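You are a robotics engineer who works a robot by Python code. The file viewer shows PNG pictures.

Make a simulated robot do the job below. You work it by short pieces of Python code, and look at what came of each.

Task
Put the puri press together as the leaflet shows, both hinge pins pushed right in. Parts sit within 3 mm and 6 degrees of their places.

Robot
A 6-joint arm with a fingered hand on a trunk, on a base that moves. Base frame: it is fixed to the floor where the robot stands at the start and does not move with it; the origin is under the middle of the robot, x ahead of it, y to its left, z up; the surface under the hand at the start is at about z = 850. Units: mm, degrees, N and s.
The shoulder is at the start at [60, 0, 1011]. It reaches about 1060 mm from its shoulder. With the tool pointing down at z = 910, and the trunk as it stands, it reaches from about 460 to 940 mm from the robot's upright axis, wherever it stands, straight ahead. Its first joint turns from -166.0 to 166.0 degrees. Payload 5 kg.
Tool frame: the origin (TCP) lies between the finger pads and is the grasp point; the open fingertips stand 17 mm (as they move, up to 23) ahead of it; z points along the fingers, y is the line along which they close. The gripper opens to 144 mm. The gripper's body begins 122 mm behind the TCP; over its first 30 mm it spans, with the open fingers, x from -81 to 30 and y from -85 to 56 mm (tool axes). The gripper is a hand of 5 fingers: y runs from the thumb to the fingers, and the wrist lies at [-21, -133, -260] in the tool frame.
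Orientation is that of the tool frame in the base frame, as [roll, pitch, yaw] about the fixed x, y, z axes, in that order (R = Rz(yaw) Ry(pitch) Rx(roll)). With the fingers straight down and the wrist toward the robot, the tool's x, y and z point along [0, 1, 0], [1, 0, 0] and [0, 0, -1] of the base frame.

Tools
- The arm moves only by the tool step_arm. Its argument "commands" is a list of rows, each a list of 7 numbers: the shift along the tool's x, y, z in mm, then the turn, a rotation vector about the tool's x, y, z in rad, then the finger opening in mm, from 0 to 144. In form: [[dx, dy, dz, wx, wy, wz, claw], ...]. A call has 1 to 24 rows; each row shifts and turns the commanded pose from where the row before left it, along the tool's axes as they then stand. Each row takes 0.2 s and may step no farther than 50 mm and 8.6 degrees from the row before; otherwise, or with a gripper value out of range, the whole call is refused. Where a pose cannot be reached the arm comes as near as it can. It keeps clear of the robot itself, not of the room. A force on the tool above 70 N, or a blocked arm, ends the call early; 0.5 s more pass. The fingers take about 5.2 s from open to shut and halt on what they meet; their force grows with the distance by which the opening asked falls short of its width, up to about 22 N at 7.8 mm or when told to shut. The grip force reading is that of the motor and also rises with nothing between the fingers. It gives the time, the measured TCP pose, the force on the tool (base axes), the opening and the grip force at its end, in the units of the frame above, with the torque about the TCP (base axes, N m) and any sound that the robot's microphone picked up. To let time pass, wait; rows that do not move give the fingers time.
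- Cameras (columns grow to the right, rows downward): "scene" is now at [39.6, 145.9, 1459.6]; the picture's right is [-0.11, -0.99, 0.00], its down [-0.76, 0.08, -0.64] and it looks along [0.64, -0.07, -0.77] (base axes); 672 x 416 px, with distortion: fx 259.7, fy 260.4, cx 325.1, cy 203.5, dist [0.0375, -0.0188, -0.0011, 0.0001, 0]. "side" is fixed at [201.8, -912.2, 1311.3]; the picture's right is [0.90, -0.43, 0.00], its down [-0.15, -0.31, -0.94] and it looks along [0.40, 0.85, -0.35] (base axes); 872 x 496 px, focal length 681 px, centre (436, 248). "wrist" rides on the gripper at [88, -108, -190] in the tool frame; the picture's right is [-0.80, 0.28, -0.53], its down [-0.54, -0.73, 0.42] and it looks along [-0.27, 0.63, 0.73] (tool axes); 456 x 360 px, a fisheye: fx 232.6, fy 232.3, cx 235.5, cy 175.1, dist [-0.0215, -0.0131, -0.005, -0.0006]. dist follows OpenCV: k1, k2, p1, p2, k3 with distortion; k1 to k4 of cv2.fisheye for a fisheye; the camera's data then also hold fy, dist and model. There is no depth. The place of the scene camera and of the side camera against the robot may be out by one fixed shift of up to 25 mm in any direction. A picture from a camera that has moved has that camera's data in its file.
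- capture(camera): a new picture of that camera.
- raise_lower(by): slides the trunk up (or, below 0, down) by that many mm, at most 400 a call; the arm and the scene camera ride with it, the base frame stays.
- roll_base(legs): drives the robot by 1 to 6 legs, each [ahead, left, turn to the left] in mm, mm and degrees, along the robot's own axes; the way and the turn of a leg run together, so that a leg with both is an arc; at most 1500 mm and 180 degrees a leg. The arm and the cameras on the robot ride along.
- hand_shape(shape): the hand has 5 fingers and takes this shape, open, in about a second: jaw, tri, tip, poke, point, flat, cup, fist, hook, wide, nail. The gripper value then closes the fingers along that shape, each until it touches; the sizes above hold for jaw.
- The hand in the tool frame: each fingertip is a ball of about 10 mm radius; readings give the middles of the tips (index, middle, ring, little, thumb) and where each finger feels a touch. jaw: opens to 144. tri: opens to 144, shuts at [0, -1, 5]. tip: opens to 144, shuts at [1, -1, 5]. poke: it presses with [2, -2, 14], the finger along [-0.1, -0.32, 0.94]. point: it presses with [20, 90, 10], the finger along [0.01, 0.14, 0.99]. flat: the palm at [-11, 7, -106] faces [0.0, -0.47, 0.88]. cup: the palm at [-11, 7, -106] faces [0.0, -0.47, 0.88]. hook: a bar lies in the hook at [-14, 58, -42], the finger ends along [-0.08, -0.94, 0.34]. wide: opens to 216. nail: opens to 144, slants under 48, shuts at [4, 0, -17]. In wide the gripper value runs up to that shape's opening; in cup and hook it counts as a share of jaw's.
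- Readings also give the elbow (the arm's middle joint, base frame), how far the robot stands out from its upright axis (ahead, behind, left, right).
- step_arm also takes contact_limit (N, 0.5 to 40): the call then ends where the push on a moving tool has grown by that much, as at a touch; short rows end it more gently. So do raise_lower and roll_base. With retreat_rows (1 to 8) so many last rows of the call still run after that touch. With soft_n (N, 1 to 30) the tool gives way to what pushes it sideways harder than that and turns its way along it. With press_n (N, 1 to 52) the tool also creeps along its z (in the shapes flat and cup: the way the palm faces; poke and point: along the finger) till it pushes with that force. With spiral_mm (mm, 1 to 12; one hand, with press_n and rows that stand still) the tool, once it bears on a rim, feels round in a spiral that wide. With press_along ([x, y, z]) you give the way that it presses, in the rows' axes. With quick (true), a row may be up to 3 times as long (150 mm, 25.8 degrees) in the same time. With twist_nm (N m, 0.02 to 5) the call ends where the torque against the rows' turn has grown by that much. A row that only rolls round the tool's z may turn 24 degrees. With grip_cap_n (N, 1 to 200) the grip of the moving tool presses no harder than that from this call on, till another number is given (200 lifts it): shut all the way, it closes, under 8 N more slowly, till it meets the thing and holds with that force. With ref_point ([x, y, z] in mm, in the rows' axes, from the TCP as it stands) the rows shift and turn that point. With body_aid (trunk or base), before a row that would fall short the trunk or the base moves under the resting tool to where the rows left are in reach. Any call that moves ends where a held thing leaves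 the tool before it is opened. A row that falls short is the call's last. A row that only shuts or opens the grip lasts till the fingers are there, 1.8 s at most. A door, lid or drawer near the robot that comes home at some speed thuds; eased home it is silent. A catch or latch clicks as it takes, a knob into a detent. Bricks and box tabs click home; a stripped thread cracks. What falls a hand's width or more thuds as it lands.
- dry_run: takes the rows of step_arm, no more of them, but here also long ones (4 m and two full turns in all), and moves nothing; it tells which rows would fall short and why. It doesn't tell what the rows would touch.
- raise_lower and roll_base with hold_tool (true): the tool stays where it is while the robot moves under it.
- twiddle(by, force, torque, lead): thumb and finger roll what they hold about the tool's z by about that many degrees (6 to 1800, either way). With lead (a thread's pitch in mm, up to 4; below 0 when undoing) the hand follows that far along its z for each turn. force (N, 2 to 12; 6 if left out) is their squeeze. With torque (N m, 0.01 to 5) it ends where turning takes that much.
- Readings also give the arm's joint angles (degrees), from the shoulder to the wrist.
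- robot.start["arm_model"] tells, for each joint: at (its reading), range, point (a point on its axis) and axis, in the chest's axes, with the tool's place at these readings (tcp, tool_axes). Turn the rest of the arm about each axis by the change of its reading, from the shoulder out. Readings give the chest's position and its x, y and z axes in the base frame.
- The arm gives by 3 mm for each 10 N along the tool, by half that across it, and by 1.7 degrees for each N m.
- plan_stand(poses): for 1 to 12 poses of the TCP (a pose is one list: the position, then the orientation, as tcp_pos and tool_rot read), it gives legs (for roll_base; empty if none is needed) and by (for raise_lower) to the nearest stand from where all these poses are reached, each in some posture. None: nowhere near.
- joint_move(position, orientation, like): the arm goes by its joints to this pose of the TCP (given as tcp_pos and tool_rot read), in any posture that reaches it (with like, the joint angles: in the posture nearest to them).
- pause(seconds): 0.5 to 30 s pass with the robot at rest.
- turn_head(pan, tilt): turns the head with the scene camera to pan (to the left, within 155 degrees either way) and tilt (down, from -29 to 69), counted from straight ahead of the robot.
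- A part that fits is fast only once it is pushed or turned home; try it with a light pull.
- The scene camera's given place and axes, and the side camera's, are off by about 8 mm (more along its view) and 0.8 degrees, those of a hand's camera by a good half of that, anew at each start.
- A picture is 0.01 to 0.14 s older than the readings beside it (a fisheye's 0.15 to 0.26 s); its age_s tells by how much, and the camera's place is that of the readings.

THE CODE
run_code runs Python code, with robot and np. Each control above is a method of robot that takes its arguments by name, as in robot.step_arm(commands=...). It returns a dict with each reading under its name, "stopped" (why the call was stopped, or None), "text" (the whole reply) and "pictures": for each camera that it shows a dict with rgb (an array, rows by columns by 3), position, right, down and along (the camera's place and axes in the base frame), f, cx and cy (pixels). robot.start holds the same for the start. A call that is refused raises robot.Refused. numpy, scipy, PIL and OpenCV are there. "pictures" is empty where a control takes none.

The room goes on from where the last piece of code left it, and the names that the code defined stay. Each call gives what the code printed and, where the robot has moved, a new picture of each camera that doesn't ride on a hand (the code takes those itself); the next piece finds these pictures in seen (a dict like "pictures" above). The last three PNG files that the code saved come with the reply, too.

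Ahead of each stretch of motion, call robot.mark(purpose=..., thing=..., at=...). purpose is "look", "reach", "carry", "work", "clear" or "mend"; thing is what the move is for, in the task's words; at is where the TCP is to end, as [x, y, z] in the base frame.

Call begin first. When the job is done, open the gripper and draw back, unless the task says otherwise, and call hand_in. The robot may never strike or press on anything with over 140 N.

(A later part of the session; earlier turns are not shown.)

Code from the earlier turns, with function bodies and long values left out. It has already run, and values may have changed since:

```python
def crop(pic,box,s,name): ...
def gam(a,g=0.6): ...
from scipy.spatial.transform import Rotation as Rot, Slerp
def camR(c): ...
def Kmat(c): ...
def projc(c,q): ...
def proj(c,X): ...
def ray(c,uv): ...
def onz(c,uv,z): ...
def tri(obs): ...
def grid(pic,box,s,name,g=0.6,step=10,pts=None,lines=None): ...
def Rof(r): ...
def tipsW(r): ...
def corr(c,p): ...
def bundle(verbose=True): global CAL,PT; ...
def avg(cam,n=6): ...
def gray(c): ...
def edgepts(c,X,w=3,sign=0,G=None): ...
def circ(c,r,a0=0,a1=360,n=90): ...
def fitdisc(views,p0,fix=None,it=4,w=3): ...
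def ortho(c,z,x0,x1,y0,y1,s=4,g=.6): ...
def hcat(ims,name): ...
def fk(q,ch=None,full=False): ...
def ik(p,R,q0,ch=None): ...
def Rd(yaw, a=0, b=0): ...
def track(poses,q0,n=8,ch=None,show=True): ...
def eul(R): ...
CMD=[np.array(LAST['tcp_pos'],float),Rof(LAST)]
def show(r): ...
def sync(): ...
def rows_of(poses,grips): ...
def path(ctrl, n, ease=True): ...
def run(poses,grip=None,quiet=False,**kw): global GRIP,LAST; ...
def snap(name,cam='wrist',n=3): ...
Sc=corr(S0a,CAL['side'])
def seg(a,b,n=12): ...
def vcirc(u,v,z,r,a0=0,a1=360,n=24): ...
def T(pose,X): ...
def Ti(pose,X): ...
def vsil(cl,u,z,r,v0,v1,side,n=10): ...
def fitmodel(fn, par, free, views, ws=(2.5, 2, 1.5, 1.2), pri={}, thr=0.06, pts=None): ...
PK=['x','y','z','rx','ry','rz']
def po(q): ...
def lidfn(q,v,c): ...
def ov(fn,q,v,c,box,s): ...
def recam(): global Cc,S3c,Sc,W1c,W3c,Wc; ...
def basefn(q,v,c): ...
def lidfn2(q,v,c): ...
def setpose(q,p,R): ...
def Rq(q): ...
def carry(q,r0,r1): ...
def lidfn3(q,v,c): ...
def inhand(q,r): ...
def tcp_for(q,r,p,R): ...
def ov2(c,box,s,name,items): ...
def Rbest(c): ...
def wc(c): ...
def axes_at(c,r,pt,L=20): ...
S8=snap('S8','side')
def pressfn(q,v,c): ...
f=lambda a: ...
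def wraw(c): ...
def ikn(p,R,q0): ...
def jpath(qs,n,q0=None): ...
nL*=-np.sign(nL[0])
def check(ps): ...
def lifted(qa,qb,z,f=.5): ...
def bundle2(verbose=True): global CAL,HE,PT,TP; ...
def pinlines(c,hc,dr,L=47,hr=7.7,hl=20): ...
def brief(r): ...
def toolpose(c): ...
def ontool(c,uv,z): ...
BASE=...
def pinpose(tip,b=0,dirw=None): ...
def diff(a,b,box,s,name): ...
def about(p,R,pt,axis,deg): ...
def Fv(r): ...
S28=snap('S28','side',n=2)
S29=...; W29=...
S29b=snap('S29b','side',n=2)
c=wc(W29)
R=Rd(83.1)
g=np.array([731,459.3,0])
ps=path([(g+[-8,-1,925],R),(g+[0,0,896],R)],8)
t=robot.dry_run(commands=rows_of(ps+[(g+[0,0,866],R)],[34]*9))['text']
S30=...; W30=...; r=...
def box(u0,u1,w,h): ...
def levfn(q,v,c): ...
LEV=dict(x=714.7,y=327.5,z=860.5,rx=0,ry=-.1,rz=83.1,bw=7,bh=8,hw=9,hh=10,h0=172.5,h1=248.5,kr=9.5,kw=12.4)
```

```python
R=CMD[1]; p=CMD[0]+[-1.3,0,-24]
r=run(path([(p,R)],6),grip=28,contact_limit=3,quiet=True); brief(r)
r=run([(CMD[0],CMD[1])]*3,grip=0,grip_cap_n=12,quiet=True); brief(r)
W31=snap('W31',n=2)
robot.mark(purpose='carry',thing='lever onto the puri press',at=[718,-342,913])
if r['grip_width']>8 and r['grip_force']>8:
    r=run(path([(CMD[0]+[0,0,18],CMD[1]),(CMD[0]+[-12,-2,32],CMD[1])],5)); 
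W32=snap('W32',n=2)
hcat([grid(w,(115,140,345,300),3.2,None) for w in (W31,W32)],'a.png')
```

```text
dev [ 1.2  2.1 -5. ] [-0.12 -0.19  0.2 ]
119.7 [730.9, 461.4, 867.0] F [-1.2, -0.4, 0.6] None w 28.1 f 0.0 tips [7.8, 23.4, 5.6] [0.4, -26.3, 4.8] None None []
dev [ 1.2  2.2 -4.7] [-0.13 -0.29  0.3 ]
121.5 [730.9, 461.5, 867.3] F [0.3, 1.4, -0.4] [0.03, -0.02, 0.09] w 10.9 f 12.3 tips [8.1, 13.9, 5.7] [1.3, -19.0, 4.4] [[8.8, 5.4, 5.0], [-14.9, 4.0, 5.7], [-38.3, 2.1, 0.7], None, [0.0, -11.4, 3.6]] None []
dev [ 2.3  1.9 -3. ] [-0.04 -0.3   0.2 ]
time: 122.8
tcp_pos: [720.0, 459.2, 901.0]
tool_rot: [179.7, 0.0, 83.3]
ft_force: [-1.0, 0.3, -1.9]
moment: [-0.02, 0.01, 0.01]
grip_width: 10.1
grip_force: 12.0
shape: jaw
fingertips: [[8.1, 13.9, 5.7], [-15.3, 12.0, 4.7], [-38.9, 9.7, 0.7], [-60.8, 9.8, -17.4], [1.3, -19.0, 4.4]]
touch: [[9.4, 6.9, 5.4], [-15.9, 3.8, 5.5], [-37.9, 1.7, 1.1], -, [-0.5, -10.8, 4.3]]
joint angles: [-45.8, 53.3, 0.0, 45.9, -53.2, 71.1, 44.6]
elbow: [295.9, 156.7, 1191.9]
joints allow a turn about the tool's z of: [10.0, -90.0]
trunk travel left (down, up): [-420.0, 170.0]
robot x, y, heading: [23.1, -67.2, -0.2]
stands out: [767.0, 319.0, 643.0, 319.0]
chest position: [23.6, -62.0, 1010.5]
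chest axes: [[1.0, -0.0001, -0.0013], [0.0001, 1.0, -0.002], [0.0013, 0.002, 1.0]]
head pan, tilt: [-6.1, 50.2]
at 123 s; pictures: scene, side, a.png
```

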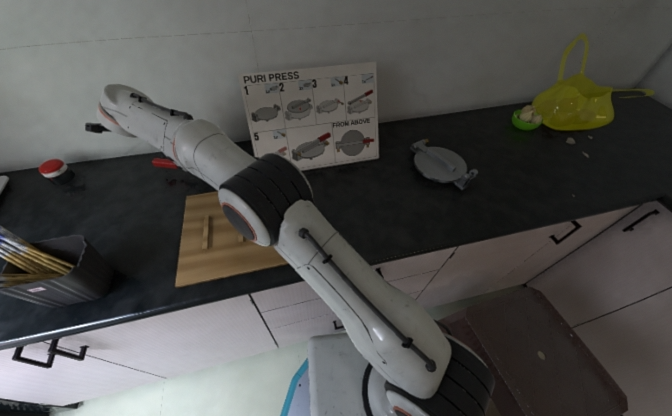

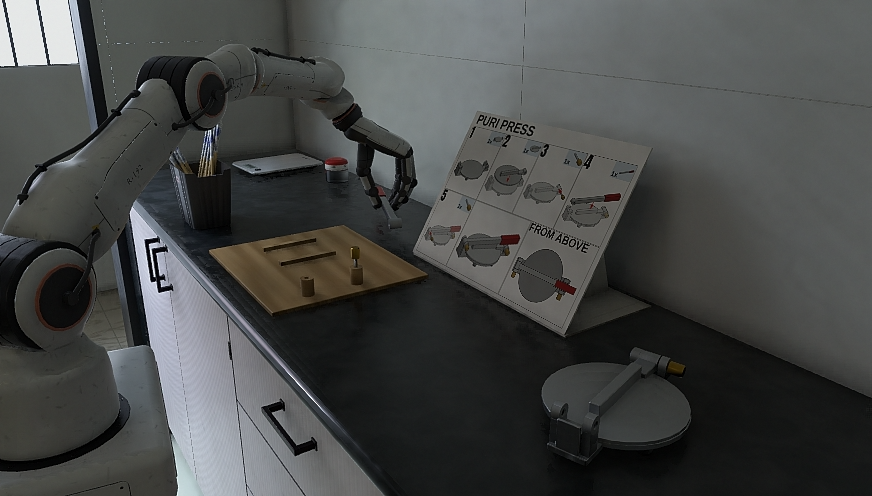

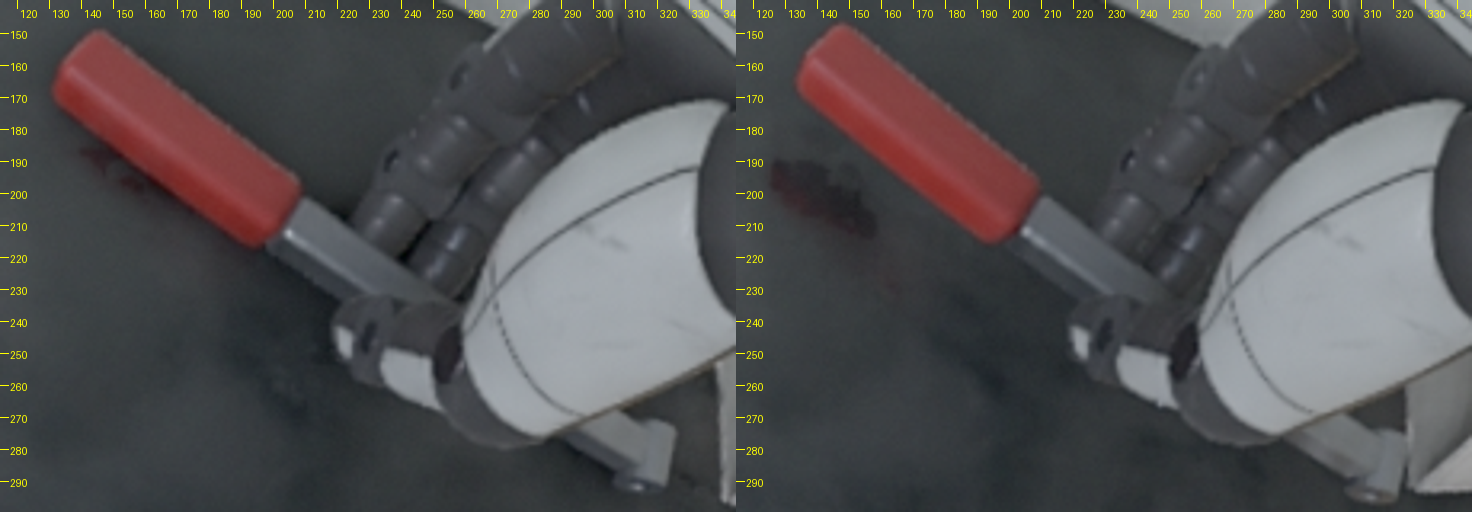

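```python
def forkfn(q,v,c):
    P_=po(q); cl=Ti(P_,c['position'])[0]
    hu,hz,tu,tz,er,vi,vo=[q[k] for k in('hu','hz','tu','tz','er','vi','vo')]
    L=[vcirc(-tu,vi,tz,er,-10,130,14),vcirc(-tu,-vo,tz,er,-10,130,14),circ([0,0,-6],q['R'],-155,-125,12)]
    if v=='S': L+=[vsil(cl,hu,hz,er,vi+1,vo-1,-1,6),vsil(cl,hu,hz,er,-vo+1,-vi-1,-1,6),vcirc(hu,vo,hz,er,80,170,14)]
    L+=[seg([-117.5,-22,-7],[-117.5,22,-7],14),seg([-112,vo,2],[-112,vo,20],10)]
    return [T(P_,X) for X in L]
Ba=fitmodel(forkfn,BASE,['x','y','rz'],{'S':corr(S8,CAL['side'])}); Bb=fitmodel(forkfn,BASE,['x','y','rz'],{'S':corr(S30,CAL['side'])})
BASE0=dict(BASE)
for k in('x','y','rz'): BASE[k]=BASE0[k]+Bb[k]-Ba[k]
U=Rq(BASE)[:,0]; V=Rq(BASE)[:,1]; print(po(BASE))
def levfn(q,v,c):
    P_=po(q); cl=Ti(P_,c['position'])[0]; bw,bh,hw,hh,h0,h1,kr,kw=[q[k] for k in('bw','bh','hw','hh','h0','h1','kr','kw')]
    if v[0]=='W':
        L=[seg([h0+5,-hw,hh],[h1-5,-hw,hh],20),seg([h0+5,hw,-hh],[h1-5,hw,-hh],20),seg([h1,-6,hh],[h1,6,hh],8),vsil(cl,0,0,kr,-9,9,1,12),vcirc(0,-kw,0,kr,40,130,8),seg([h0-4,-bw,bh],[h0-20,-bw,bh],8)]
    if v=='S': L=[vsil(cl,0,0,kr,-10,10,1,12),vcirc(0,-kw,0,kr,20,150,12),vcirc(0,kw,0,kr,90,200,12),seg([12,-bw,bh],[60,-bw,bh],16),seg([12,-bw,-bh],[60,-bw,-bh],16)]
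    if v=='all': L=box(9,h0,bw,bh)+box(h0,h1,hw,hh)+[vcirc(0,s*kw,0,r_) for s in(1,-1) for r_ in(kr,3.3)]
    return [T(P_,X) for X in L]
def red(c):
    d=dict(c); d['rgb']=np.repeat(c['rgb'][...,:1],3,2); return d
k=onz(wc(W31),(316.5,282),860.5); h=onz(wc(W31),(138.5,156),870.5); print(k,h)
LEV.update(x=k[0],y=k[1],rz=np.degrees(np.arctan2(*(h-k)[1::-1])),h1=np.linalg.norm((h-k)[:2]),hh=9.5,hw=8.7); LEV['h0']=LEV['h1']-76
V31=fitmodel(levfn,LEV,['x','y','rz','h1','hw','bw'],{'W':red(wc(W31))})
V32=carry(V31,W31['r'],W32['r']); p_,R_=about(po(V32)[:3],Rq(V32),np.array(W32['r']['tcp_pos']),[0,0,1],-1.3); V32=setpose(V32,p_,R_)
V32=fitmodel(levfn,V32,['x','y','rz'],{'W':red(wc(W32))})
ov2(wc(W32),(115,135,345,305),6,'a.png',[(levfn,V32,'all')])
ov2(corr(S30,CAL['side']),(530,330,710,470),7,'b.png',[(basefn,BASE,'all'),(forkfn,Bb,'S')])
def rr(c):
    p,R=toolpose(c); return dict(tcp_pos=p,tool_rot=eul(R))
print(inhand(V32,rr(W32)))
```

```text
{'x': 687.29, 'y': -356.11, 'rz': 25.21} med res 0.16 n 82
{'x': 686.99, 'y': -355.61, 'rz': 25.7} med res 0.19 n 81
[ 686.79 -355.92  872.04    0.      0.     25.73]
[704.97 325.02 860.5 ] [749.13 574.42 870.5 ]
{'x': 704.9, 'y': 323.64, 'rz': 79.48, 'h1': 256.05, 'hw': 9.52, 'bw': 6.77} med res 0.10 n 76
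{'x': 688.92, 'y': 322.47, 'rz': 77.54} med res 0.14 n 68
(array([-138.44,  -16.09,    6.61]), array([[ 0.99,  0.1 , -0.  ],
       [ 0.1 , -0.99,  0.  ],
       [-0.  , -0.  , -1.  ]]))
at 123 s; pictures: a.png, b.png
```

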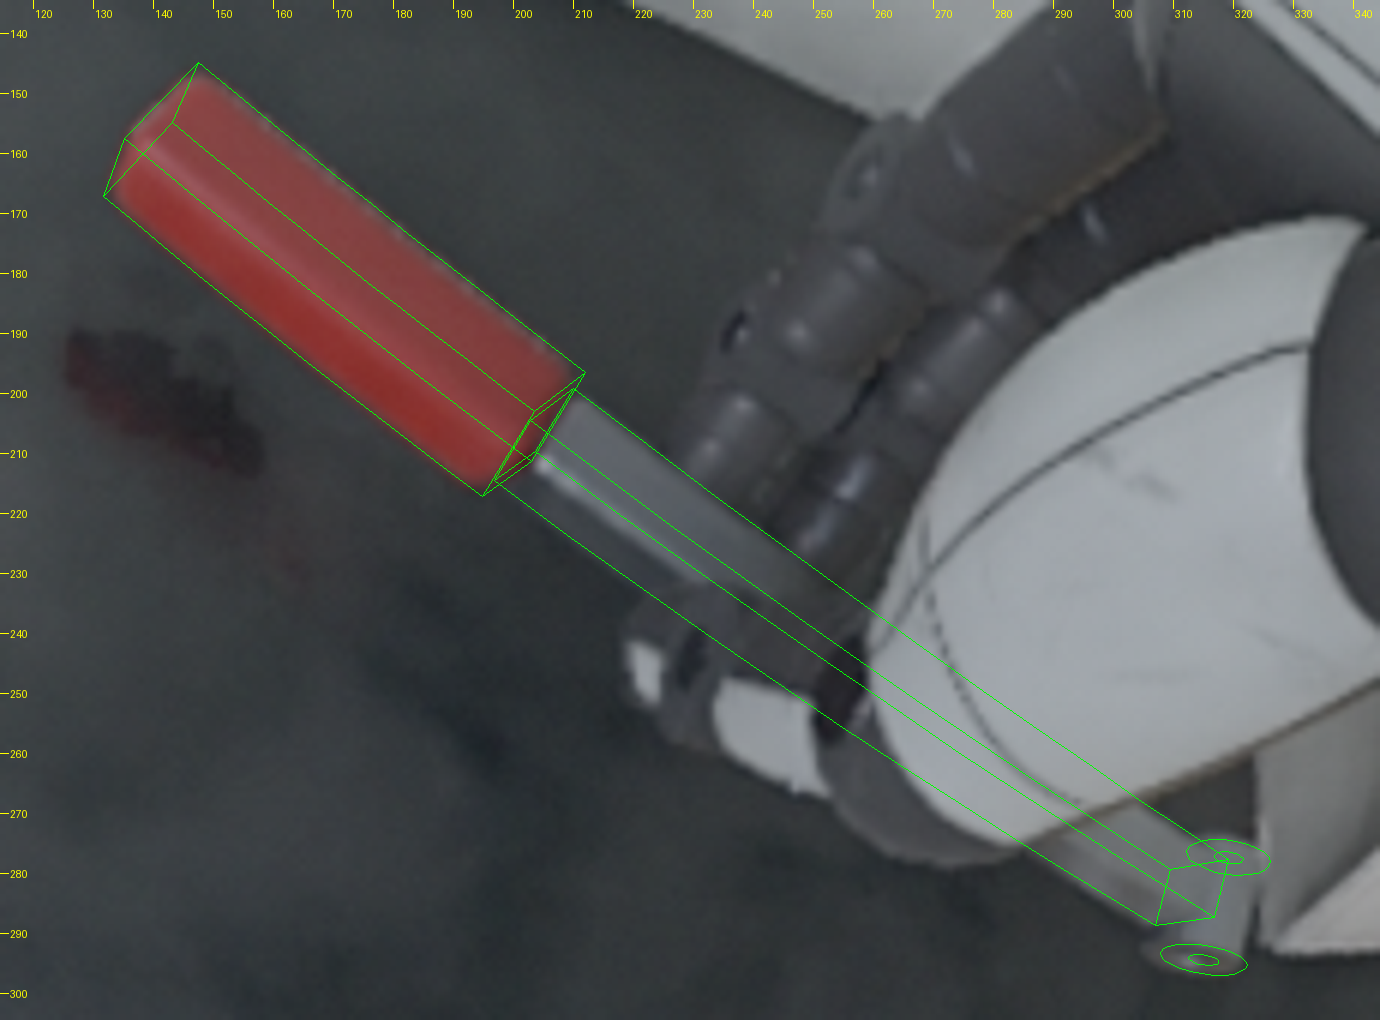

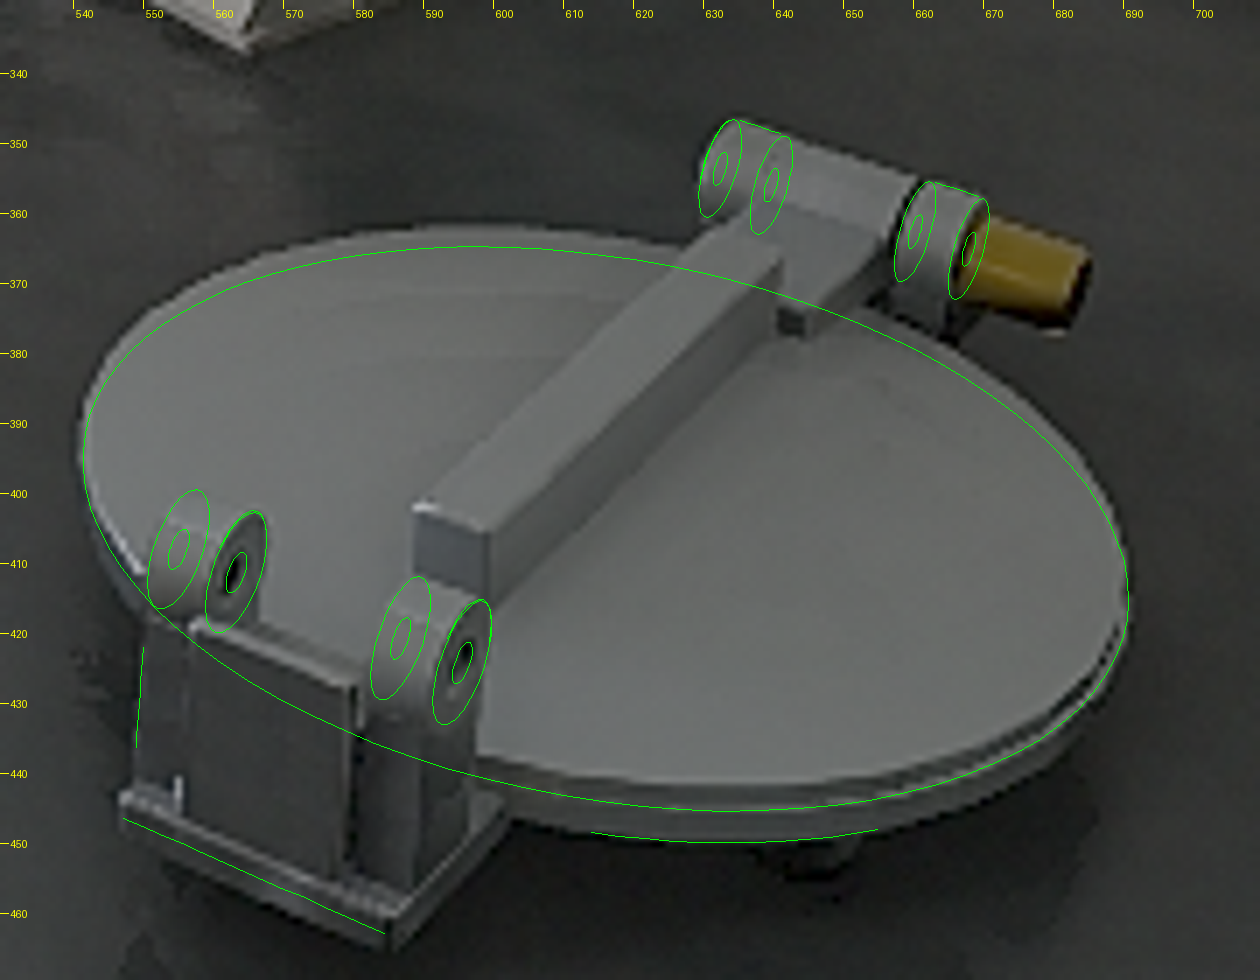

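```python
H2=T(po(BASE),[-BASE['tu'],0,BASE['tz']])[0]
pt,Rt=tcp_for(V32,rr(W32),H2+[0,0,24]+1.5*U,Rq(BASE)); print(pt,eul(Rt))
ps=path([([620,440,985],Rd(82)),([520,30,1000],Rd(56)),(pt+[-25,5,60],Rt),(pt,Rt)],24)
ph,Rh=inhand(V32,rr(W32)); ends=np.array([ph,ph+Rh@[256,0,0],[0,70,-50],[-80,70,-50]])
print(min(((x-PT['BL'])@nL) for p_,R_ in ps for x in ends@R_.T+p_ if -190<x[1]<300))
rows=np.array(rows_of(ps,[0]*24)); print(np.linalg.norm(rows[:,:3],axis=1).max())
if np.linalg.norm(rows[:,:3],axis=1).max()>49.5:
    ps=path([([620,440,985],Rd(82)),([520,30,1000],Rd(56)),(pt+[-25,5,60],Rt),(pt,Rt)],30)
t=robot.dry_run(commands=rows_of(ps[1::2],[0]*15))['text']; print(t)
if t.startswith('every'):
    r=run(ps[:24],quiet=True); brief(r)
    if len(ps)>24 and not r['stopped']: r=run(ps[24:],quiet=True); brief(r)
    W33=snap('W33',n=2); S33=snap('S33','side',n=2)
    V33=carry(V32,rr(W32),rr(W33))
    ov2(wc(W33),(115,135,345,320),6,'a.png',[(levfn,V33,'all'),(basefn,BASE,'all')])
    ov2(corr(S33,CAL['side']),(535,345,635,445),12,'b.png',[(levfn,V33,'all')])
    grid(W33,(280,255,340,315),18,'c.png')
```

```text
[ 721.8  -341.21  935.65] [np.float64(179.77693160852638), np.float64(0.07047408054067698), np.float64(31.550116452607636)]
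75.03499609372265
52.07601234872797
every row is in reach
fingertips at the last pose, as now bent (base frame): [[736.0, -348.0, 930.0], [714.0, -358.0, 930.0], [694.0, -369.0, 934.0], [675.0, -380.0, 952.0], [713.0, -323.0, 931.0]]
dev [1.37 1.23 0.99] [-0.06 -0.12 -0.07]
128.2 [672.8, -274.2, 986.8] F [0.1, 0.0, -1.9] None w 8.3 f 12.2 tips [9.1, 13.7, 5.9] [0.6, -18.6, 3.8] [[9.1, 6.1, 6.1], [-14.8, 3.4, 5.9], [-37.5, 3.1, 1.0], None, [-0.5, -11.9, 3.6]] None []
dev [ 1.3   1.51 -1.35] [-0.56 -0.19  0.25]
130.6 [723.1, -339.7, 934.3] F [0.7, 1.2, -1.5] None w 8.6 f 12.0 tips [8.2, 13.4, 6.0] [0.6, -18.9, 5.8] [[9.2, 5.6, 6.1], [-15.4, 3.9, 5.3], [-39.6, 2.1, -0.1], None, [-0.8, -11.8, 5.1]] None []
at 131 s; pictures: scene, side, a.png, b.png, c.png
```

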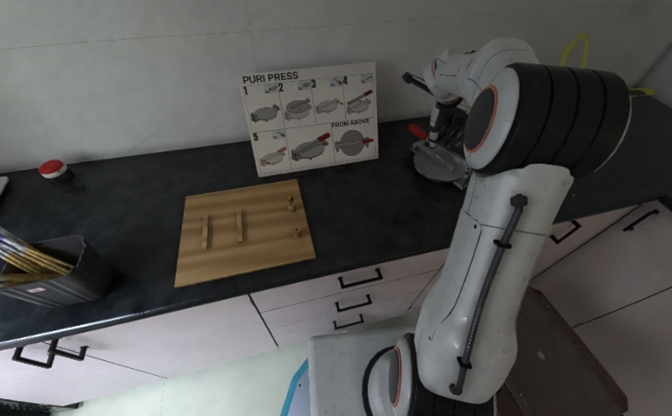

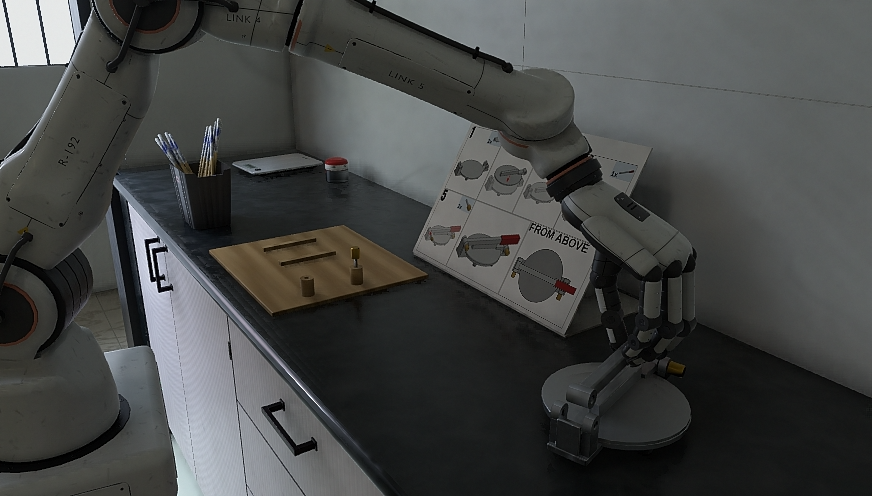

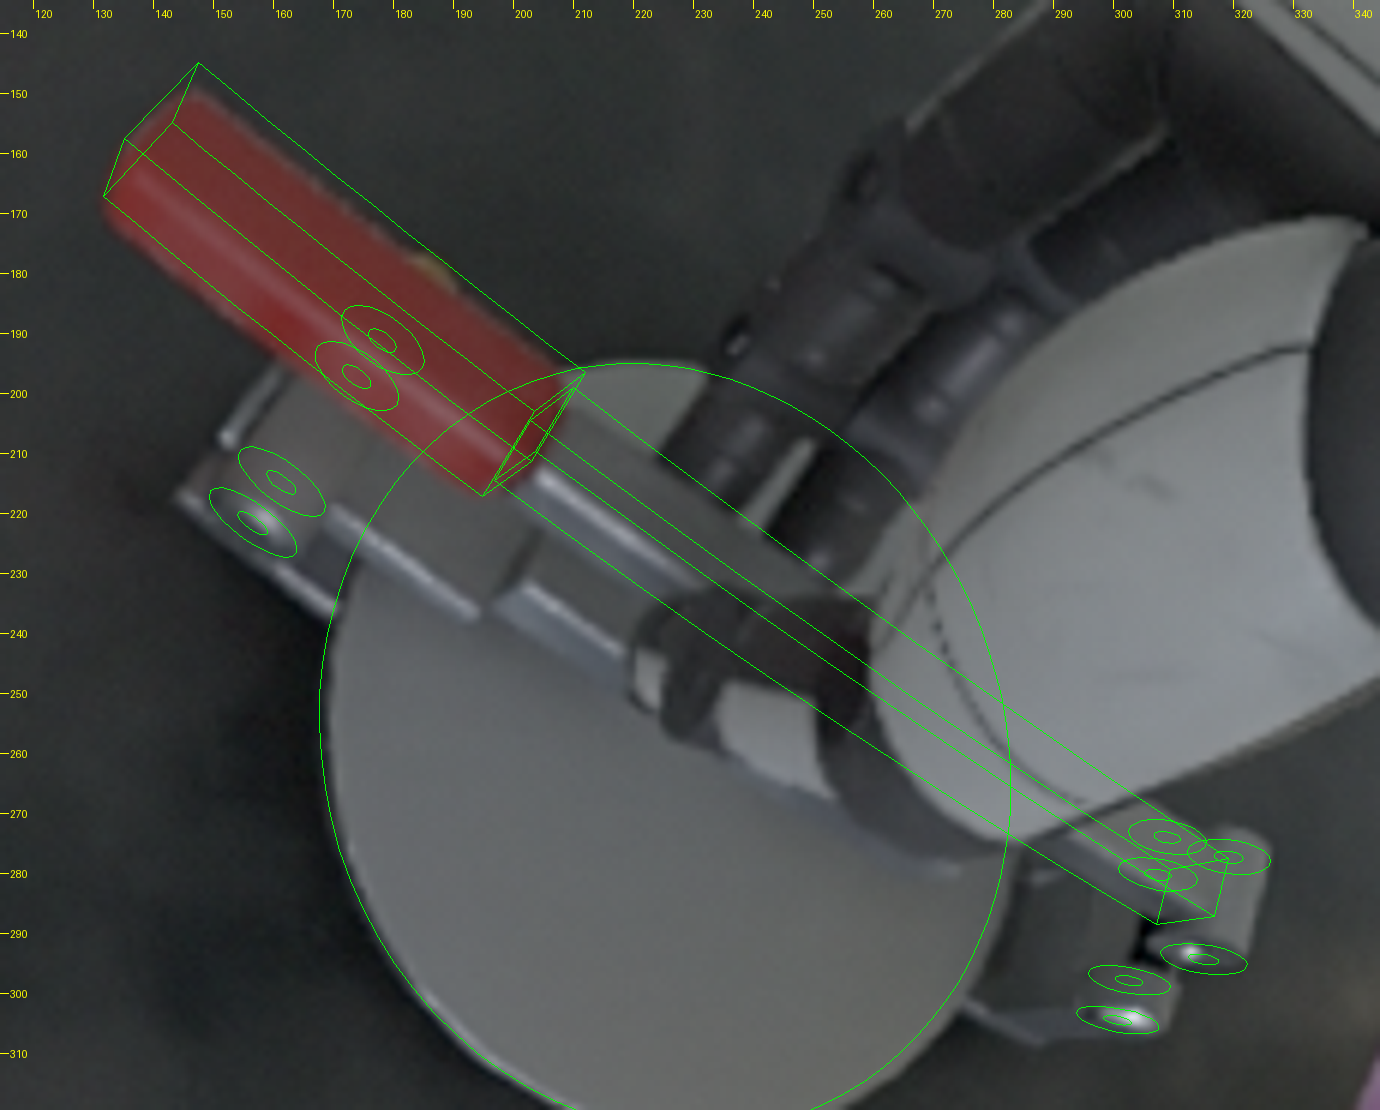

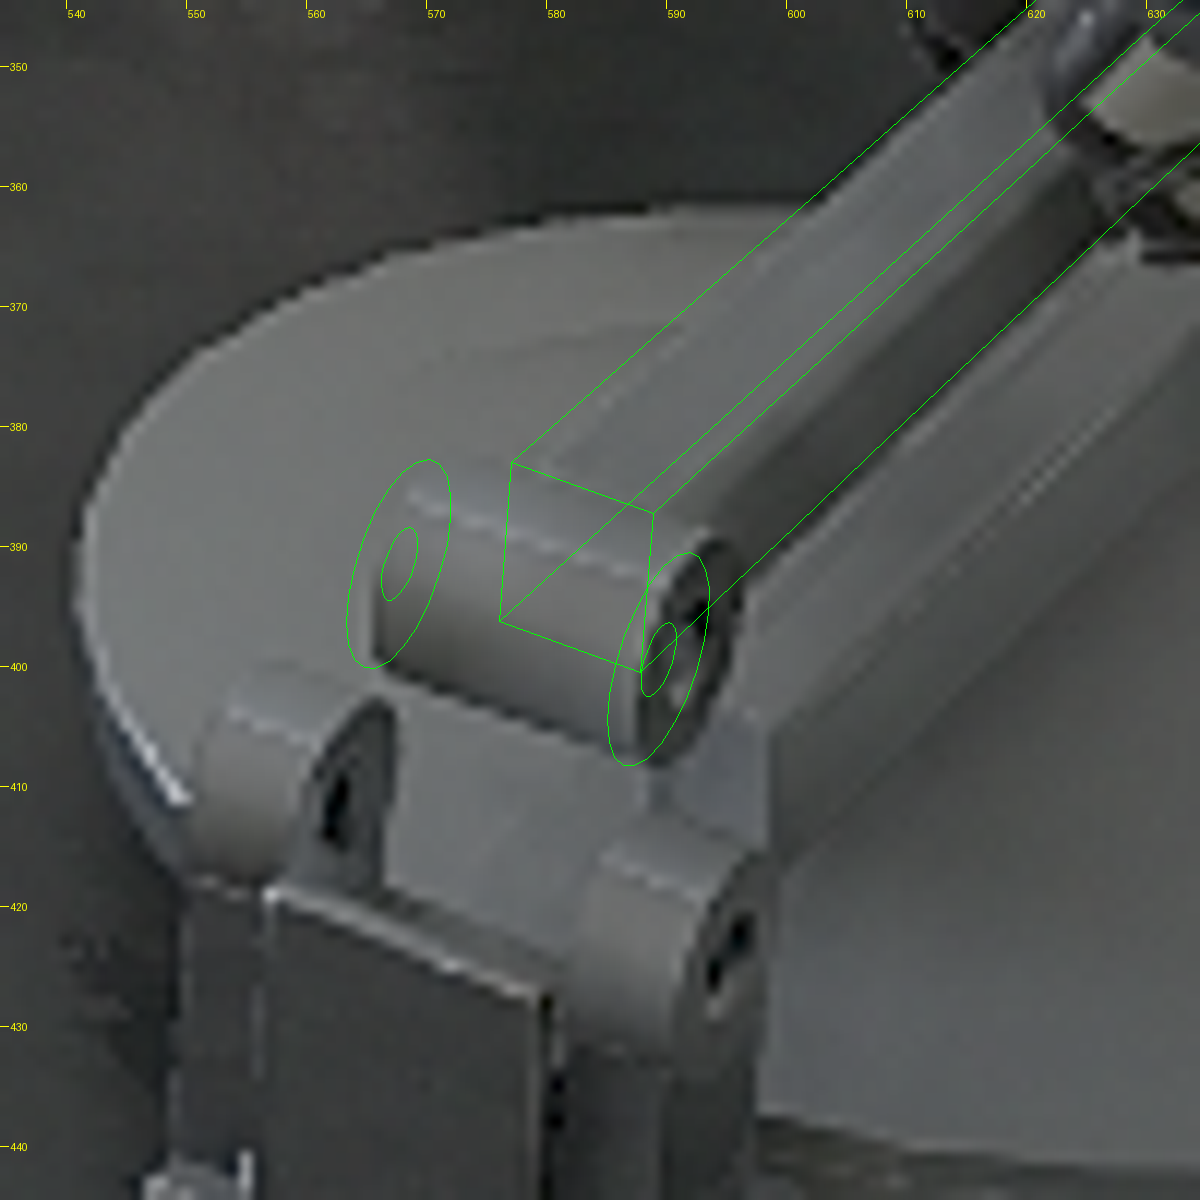

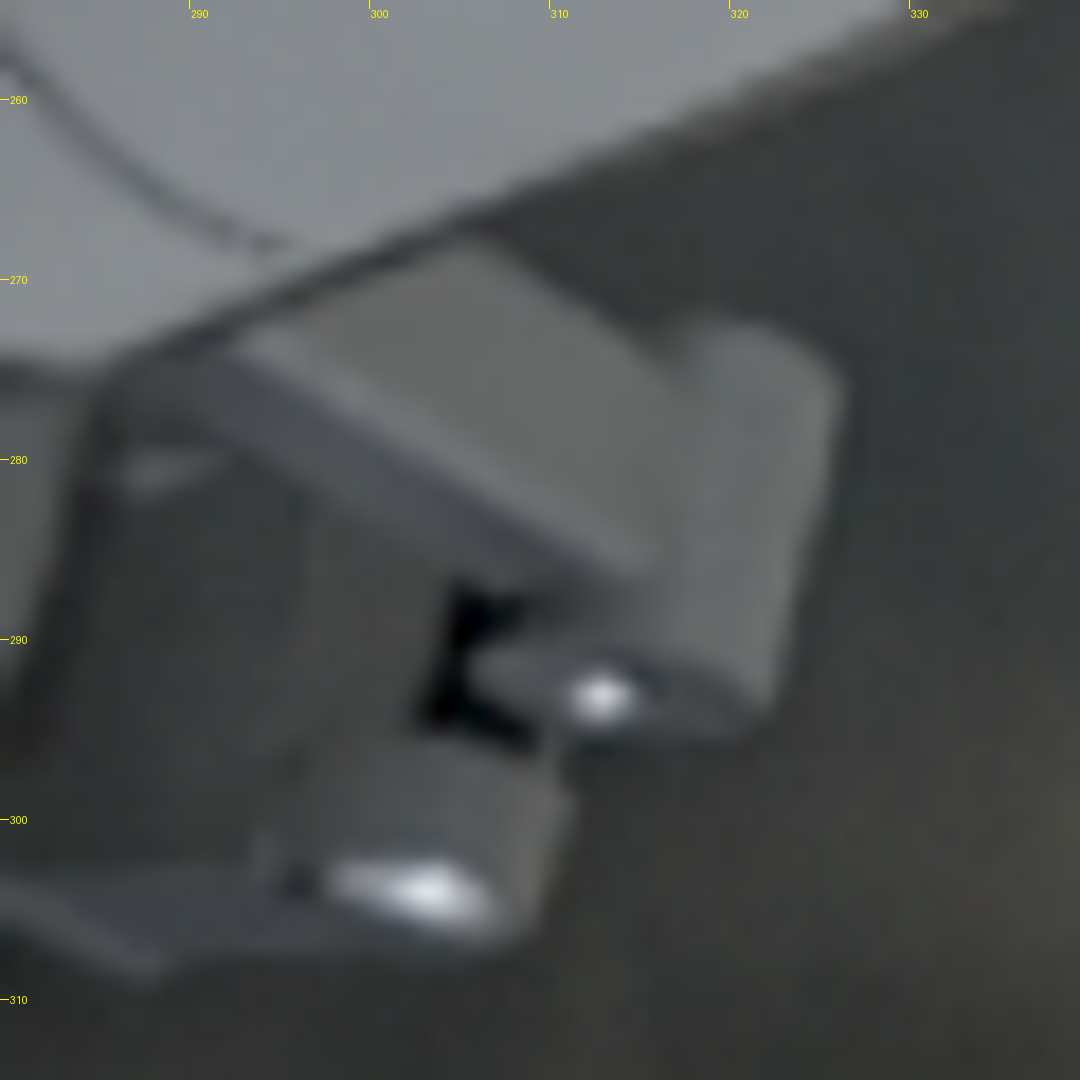

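```python
def pressw(q,v,c):
    P_=po(q); cl=Ti(P_,c['position'])[0]
    hu,hz,tu,tz,er,vi,vo=[q[k] for k in('hu','hz','tu','tz','er','vi','vo')]
    L=[circ([0,0,1],84.9,22,150,36),vsil(cl,-tu,tz,er,vi+2,vo-1,1,8),vcirc(-tu,vi,tz,er,40,100,8)]
    return [T(P_,X) for X in L]
def fixcam(c):
    B=fitmodel(pressw,BASE,['x','y'],{'W':c}); d=dict(c); d['position']=c['position']+po(BASE)[:3]-po(B)[:3]; print('cam shift',po(BASE)[:3]-po(B)[:3]); return d
_lv=levfn
def levfn2(q,v,c):
    if v!='S': return _lv(q,v,c)
    P_=po(q); cl=Ti(P_,c['position'])[0]; bw,bh,kr,kw=[q[k] for k in('bw','bh','kr','kw')]
    L=[vsil(cl,0,0,kr,-6,10,1,14),vcirc(0,-kw,0,kr,70,200,16),vcirc(0,-kw,0,kr,250,350,12),vcirc(0,kw,0,kr,165,230,8),seg([18,-bw,-bh],[80,-bw,-bh],16),seg([82,bw,bh],[115,bw,bh],12)]
    return [T(P_,X) for X in L]
W33c=fixcam(wc(W33)); S33c=corr(S33,CAL['side'])
V33=dict(V33); V33.update(zip('xyz',po(V33)[:3]-2.2*V+.7*U)); V33['rz']+=1.2
V33=fitmodel(levfn2,V33,PK+['kr','kw','h1'],{'W':red(W33c),'S':S33c},pri=dict(rx=2,kr=.3,kw=.3))
ov2(W33c,(115,135,345,320),6,'a.png',[(levfn,V33,'all'),(basefn,BASE,'all')])
ov2(S33c,(535,345,635,445),12,'b.png',[(levfn,V33,'all'),(basefn,BASE,'all')])
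print(Ti(po(BASE),T(po(V33),[[0,0,0],[138,0,0],[250,0,0]])), BASE['tu'],BASE['tz'])
```

```text
{'x': 684.19, 'y': -356.08} med res 0.21 n 44
cam shift [2.6  0.15 0.  ]
{'x': 600.37, 'y': -399.44, 'z': 927.74, 'rx': -1.44, 'ry': -0.12, 'rz': 26.6, 'kr': 10.07, 'kw': 12.46, 'h1': 255.04} med res 0.10 n 150
[[-96.74  -1.69  55.7 ]
 [ 41.24   0.4   56.  ]
 [153.23   2.11  56.25]] 102.94405796665126 33.10881258053472
at 131 s; pictures: a.png, b.png
```

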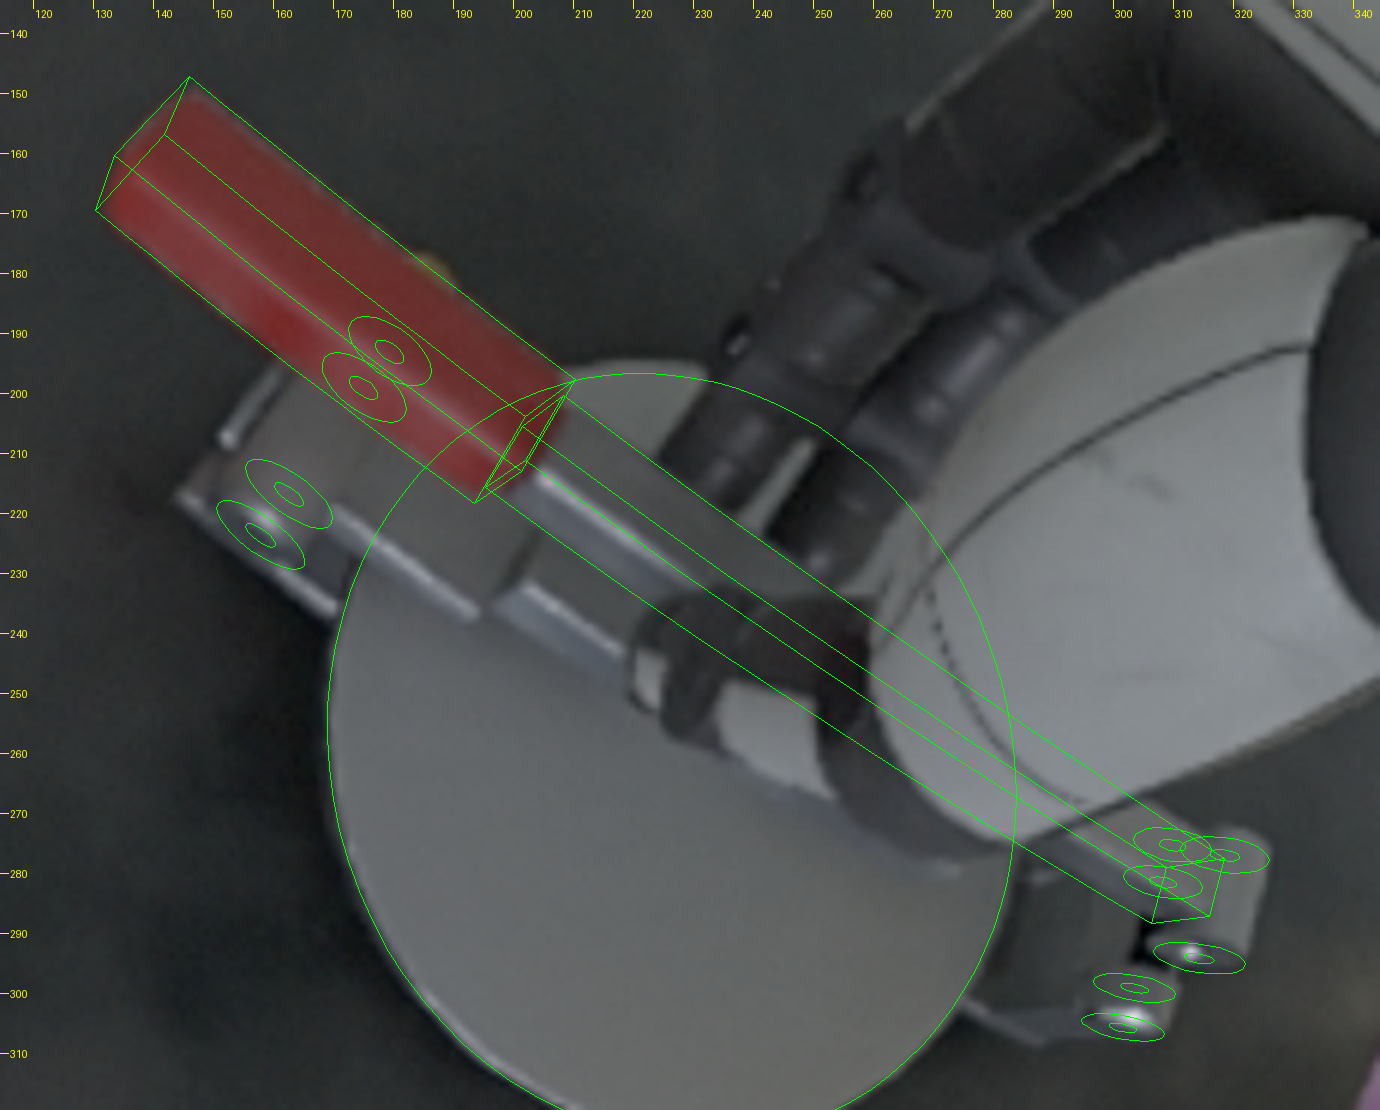

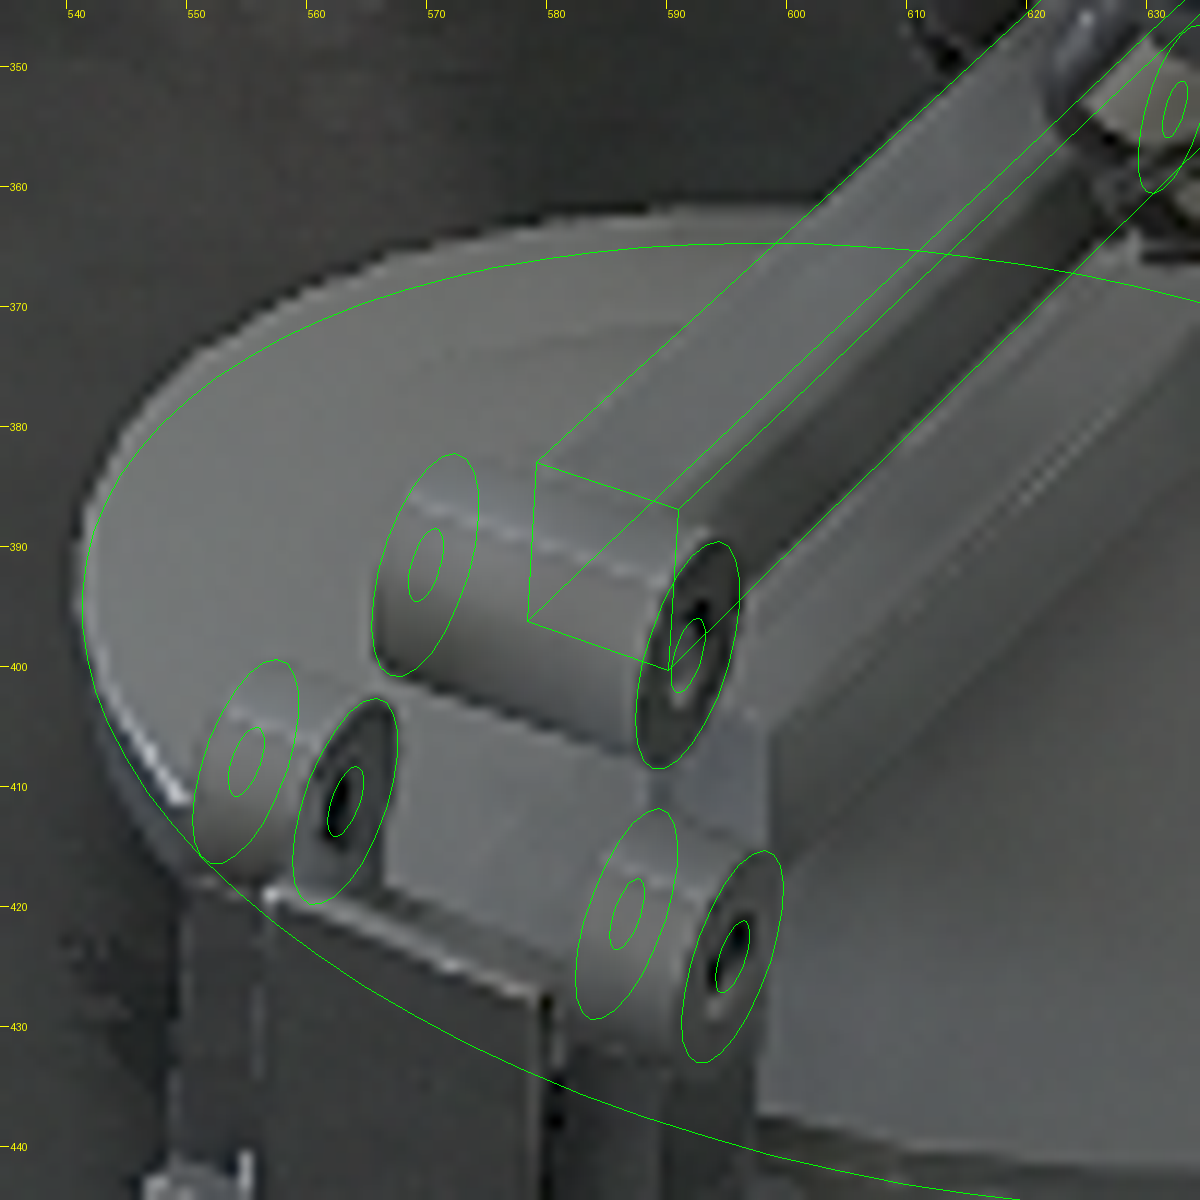

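```python
W33c=wc(W33); W33c['position']=W33c['position']+1.3*U
V33=fitmodel(levfn2,V33,PK+['kr','kw','h1'],{'W':red(W33c),'S':S33c},pri=dict(rx=2,kr=.3,kw=.3))
print(Ti(po(BASE),T(po(V33),[[0,0,0],[138,0,0],[250,0,0]])))
def cmd_for(q,p,R):
    D=R@Rq(q).T; return np.array(p)+D@(CMD[0]-po(q)[:3]),D@CMD[1]
Vu=dict(V33,rx=V33['rx']*.7)
pt,Rt=cmd_for(Vu,H2+1.0*U+[0,0,21.5],Rq(BASE)); print(pt-CMD[0])
ps=[((CMD[0]+pt)/2,Slerp([0,1],Rot.from_matrix([CMD[1],Rt]))(.5).as_matrix())]+[(pt-[0,0,d],Rt) for d in (0,2,4,7,10,12.5,14)]
r=run(ps,contact_limit=2,quiet=True); brief(r); print(r['moment'])
W34=snap('W34',n=2); S34=snap('S34','side',n=2); W34c=wc(W34); W34c['position']=W34c['position']+1.3*U; S34c=corr(S34,CAL['side'])
V34=carry(V33,rr(W33),rr(W34)); print(Ti(po(BASE),T(po(V34),[[0,0,0],[138,0,0],[250,0,0]])))
ov2(W34c,(115,135,345,320),6,'a.png',[(levfn,V34,'all'),(basefn,BASE,'all')])
hcat([grid(S34c,(545,380,610,445),11,None,lines=[proj(S34c,X) for X in levfn(V34,'all',S34c)]),grid(S34c,(545,380,610,445),11,None)],'b.png')
grid(W34,(280,255,340,315),18,'c.png')
```

```text
{'x': 600.16, 'y': -399.77, 'z': 928.16, 'rx': -1.26, 'ry': 0.23, 'rz': 26.78, 'kr': 10.23, 'kw': 12.49, 'h1': 254.51} med res 0.10 n 155
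[[-97.08  -1.9   56.13]
 [ 40.89   0.63  55.57]
 [152.88   2.69  55.12]]
[-4.13 -2.77 -1.01]
dev [0.03 2.17 0.56] [-0.31 -0.14  0.  ]
132.4 [717.7, -341.8, 921.2] F [1.4, 0.7, -1.7] None w 8.6 f 11.9 tips [8.2, 13.4, 6.0] [0.0, -20.2, 4.6] [[8.5, 5.9, 6.0], [-14.4, 4.0, 5.3], [-37.9, 1.2, 1.1], None, [-1.3, -10.8, 5.5]] None []
[-0.04, 0.08, 0.04]
[[-102.74    1.27   41.13]
 [  35.26    0.9    41.33]
 [ 147.26    0.59   41.49]]
at 132 s; pictures: scene, side, a.png, b.png, c.png
```

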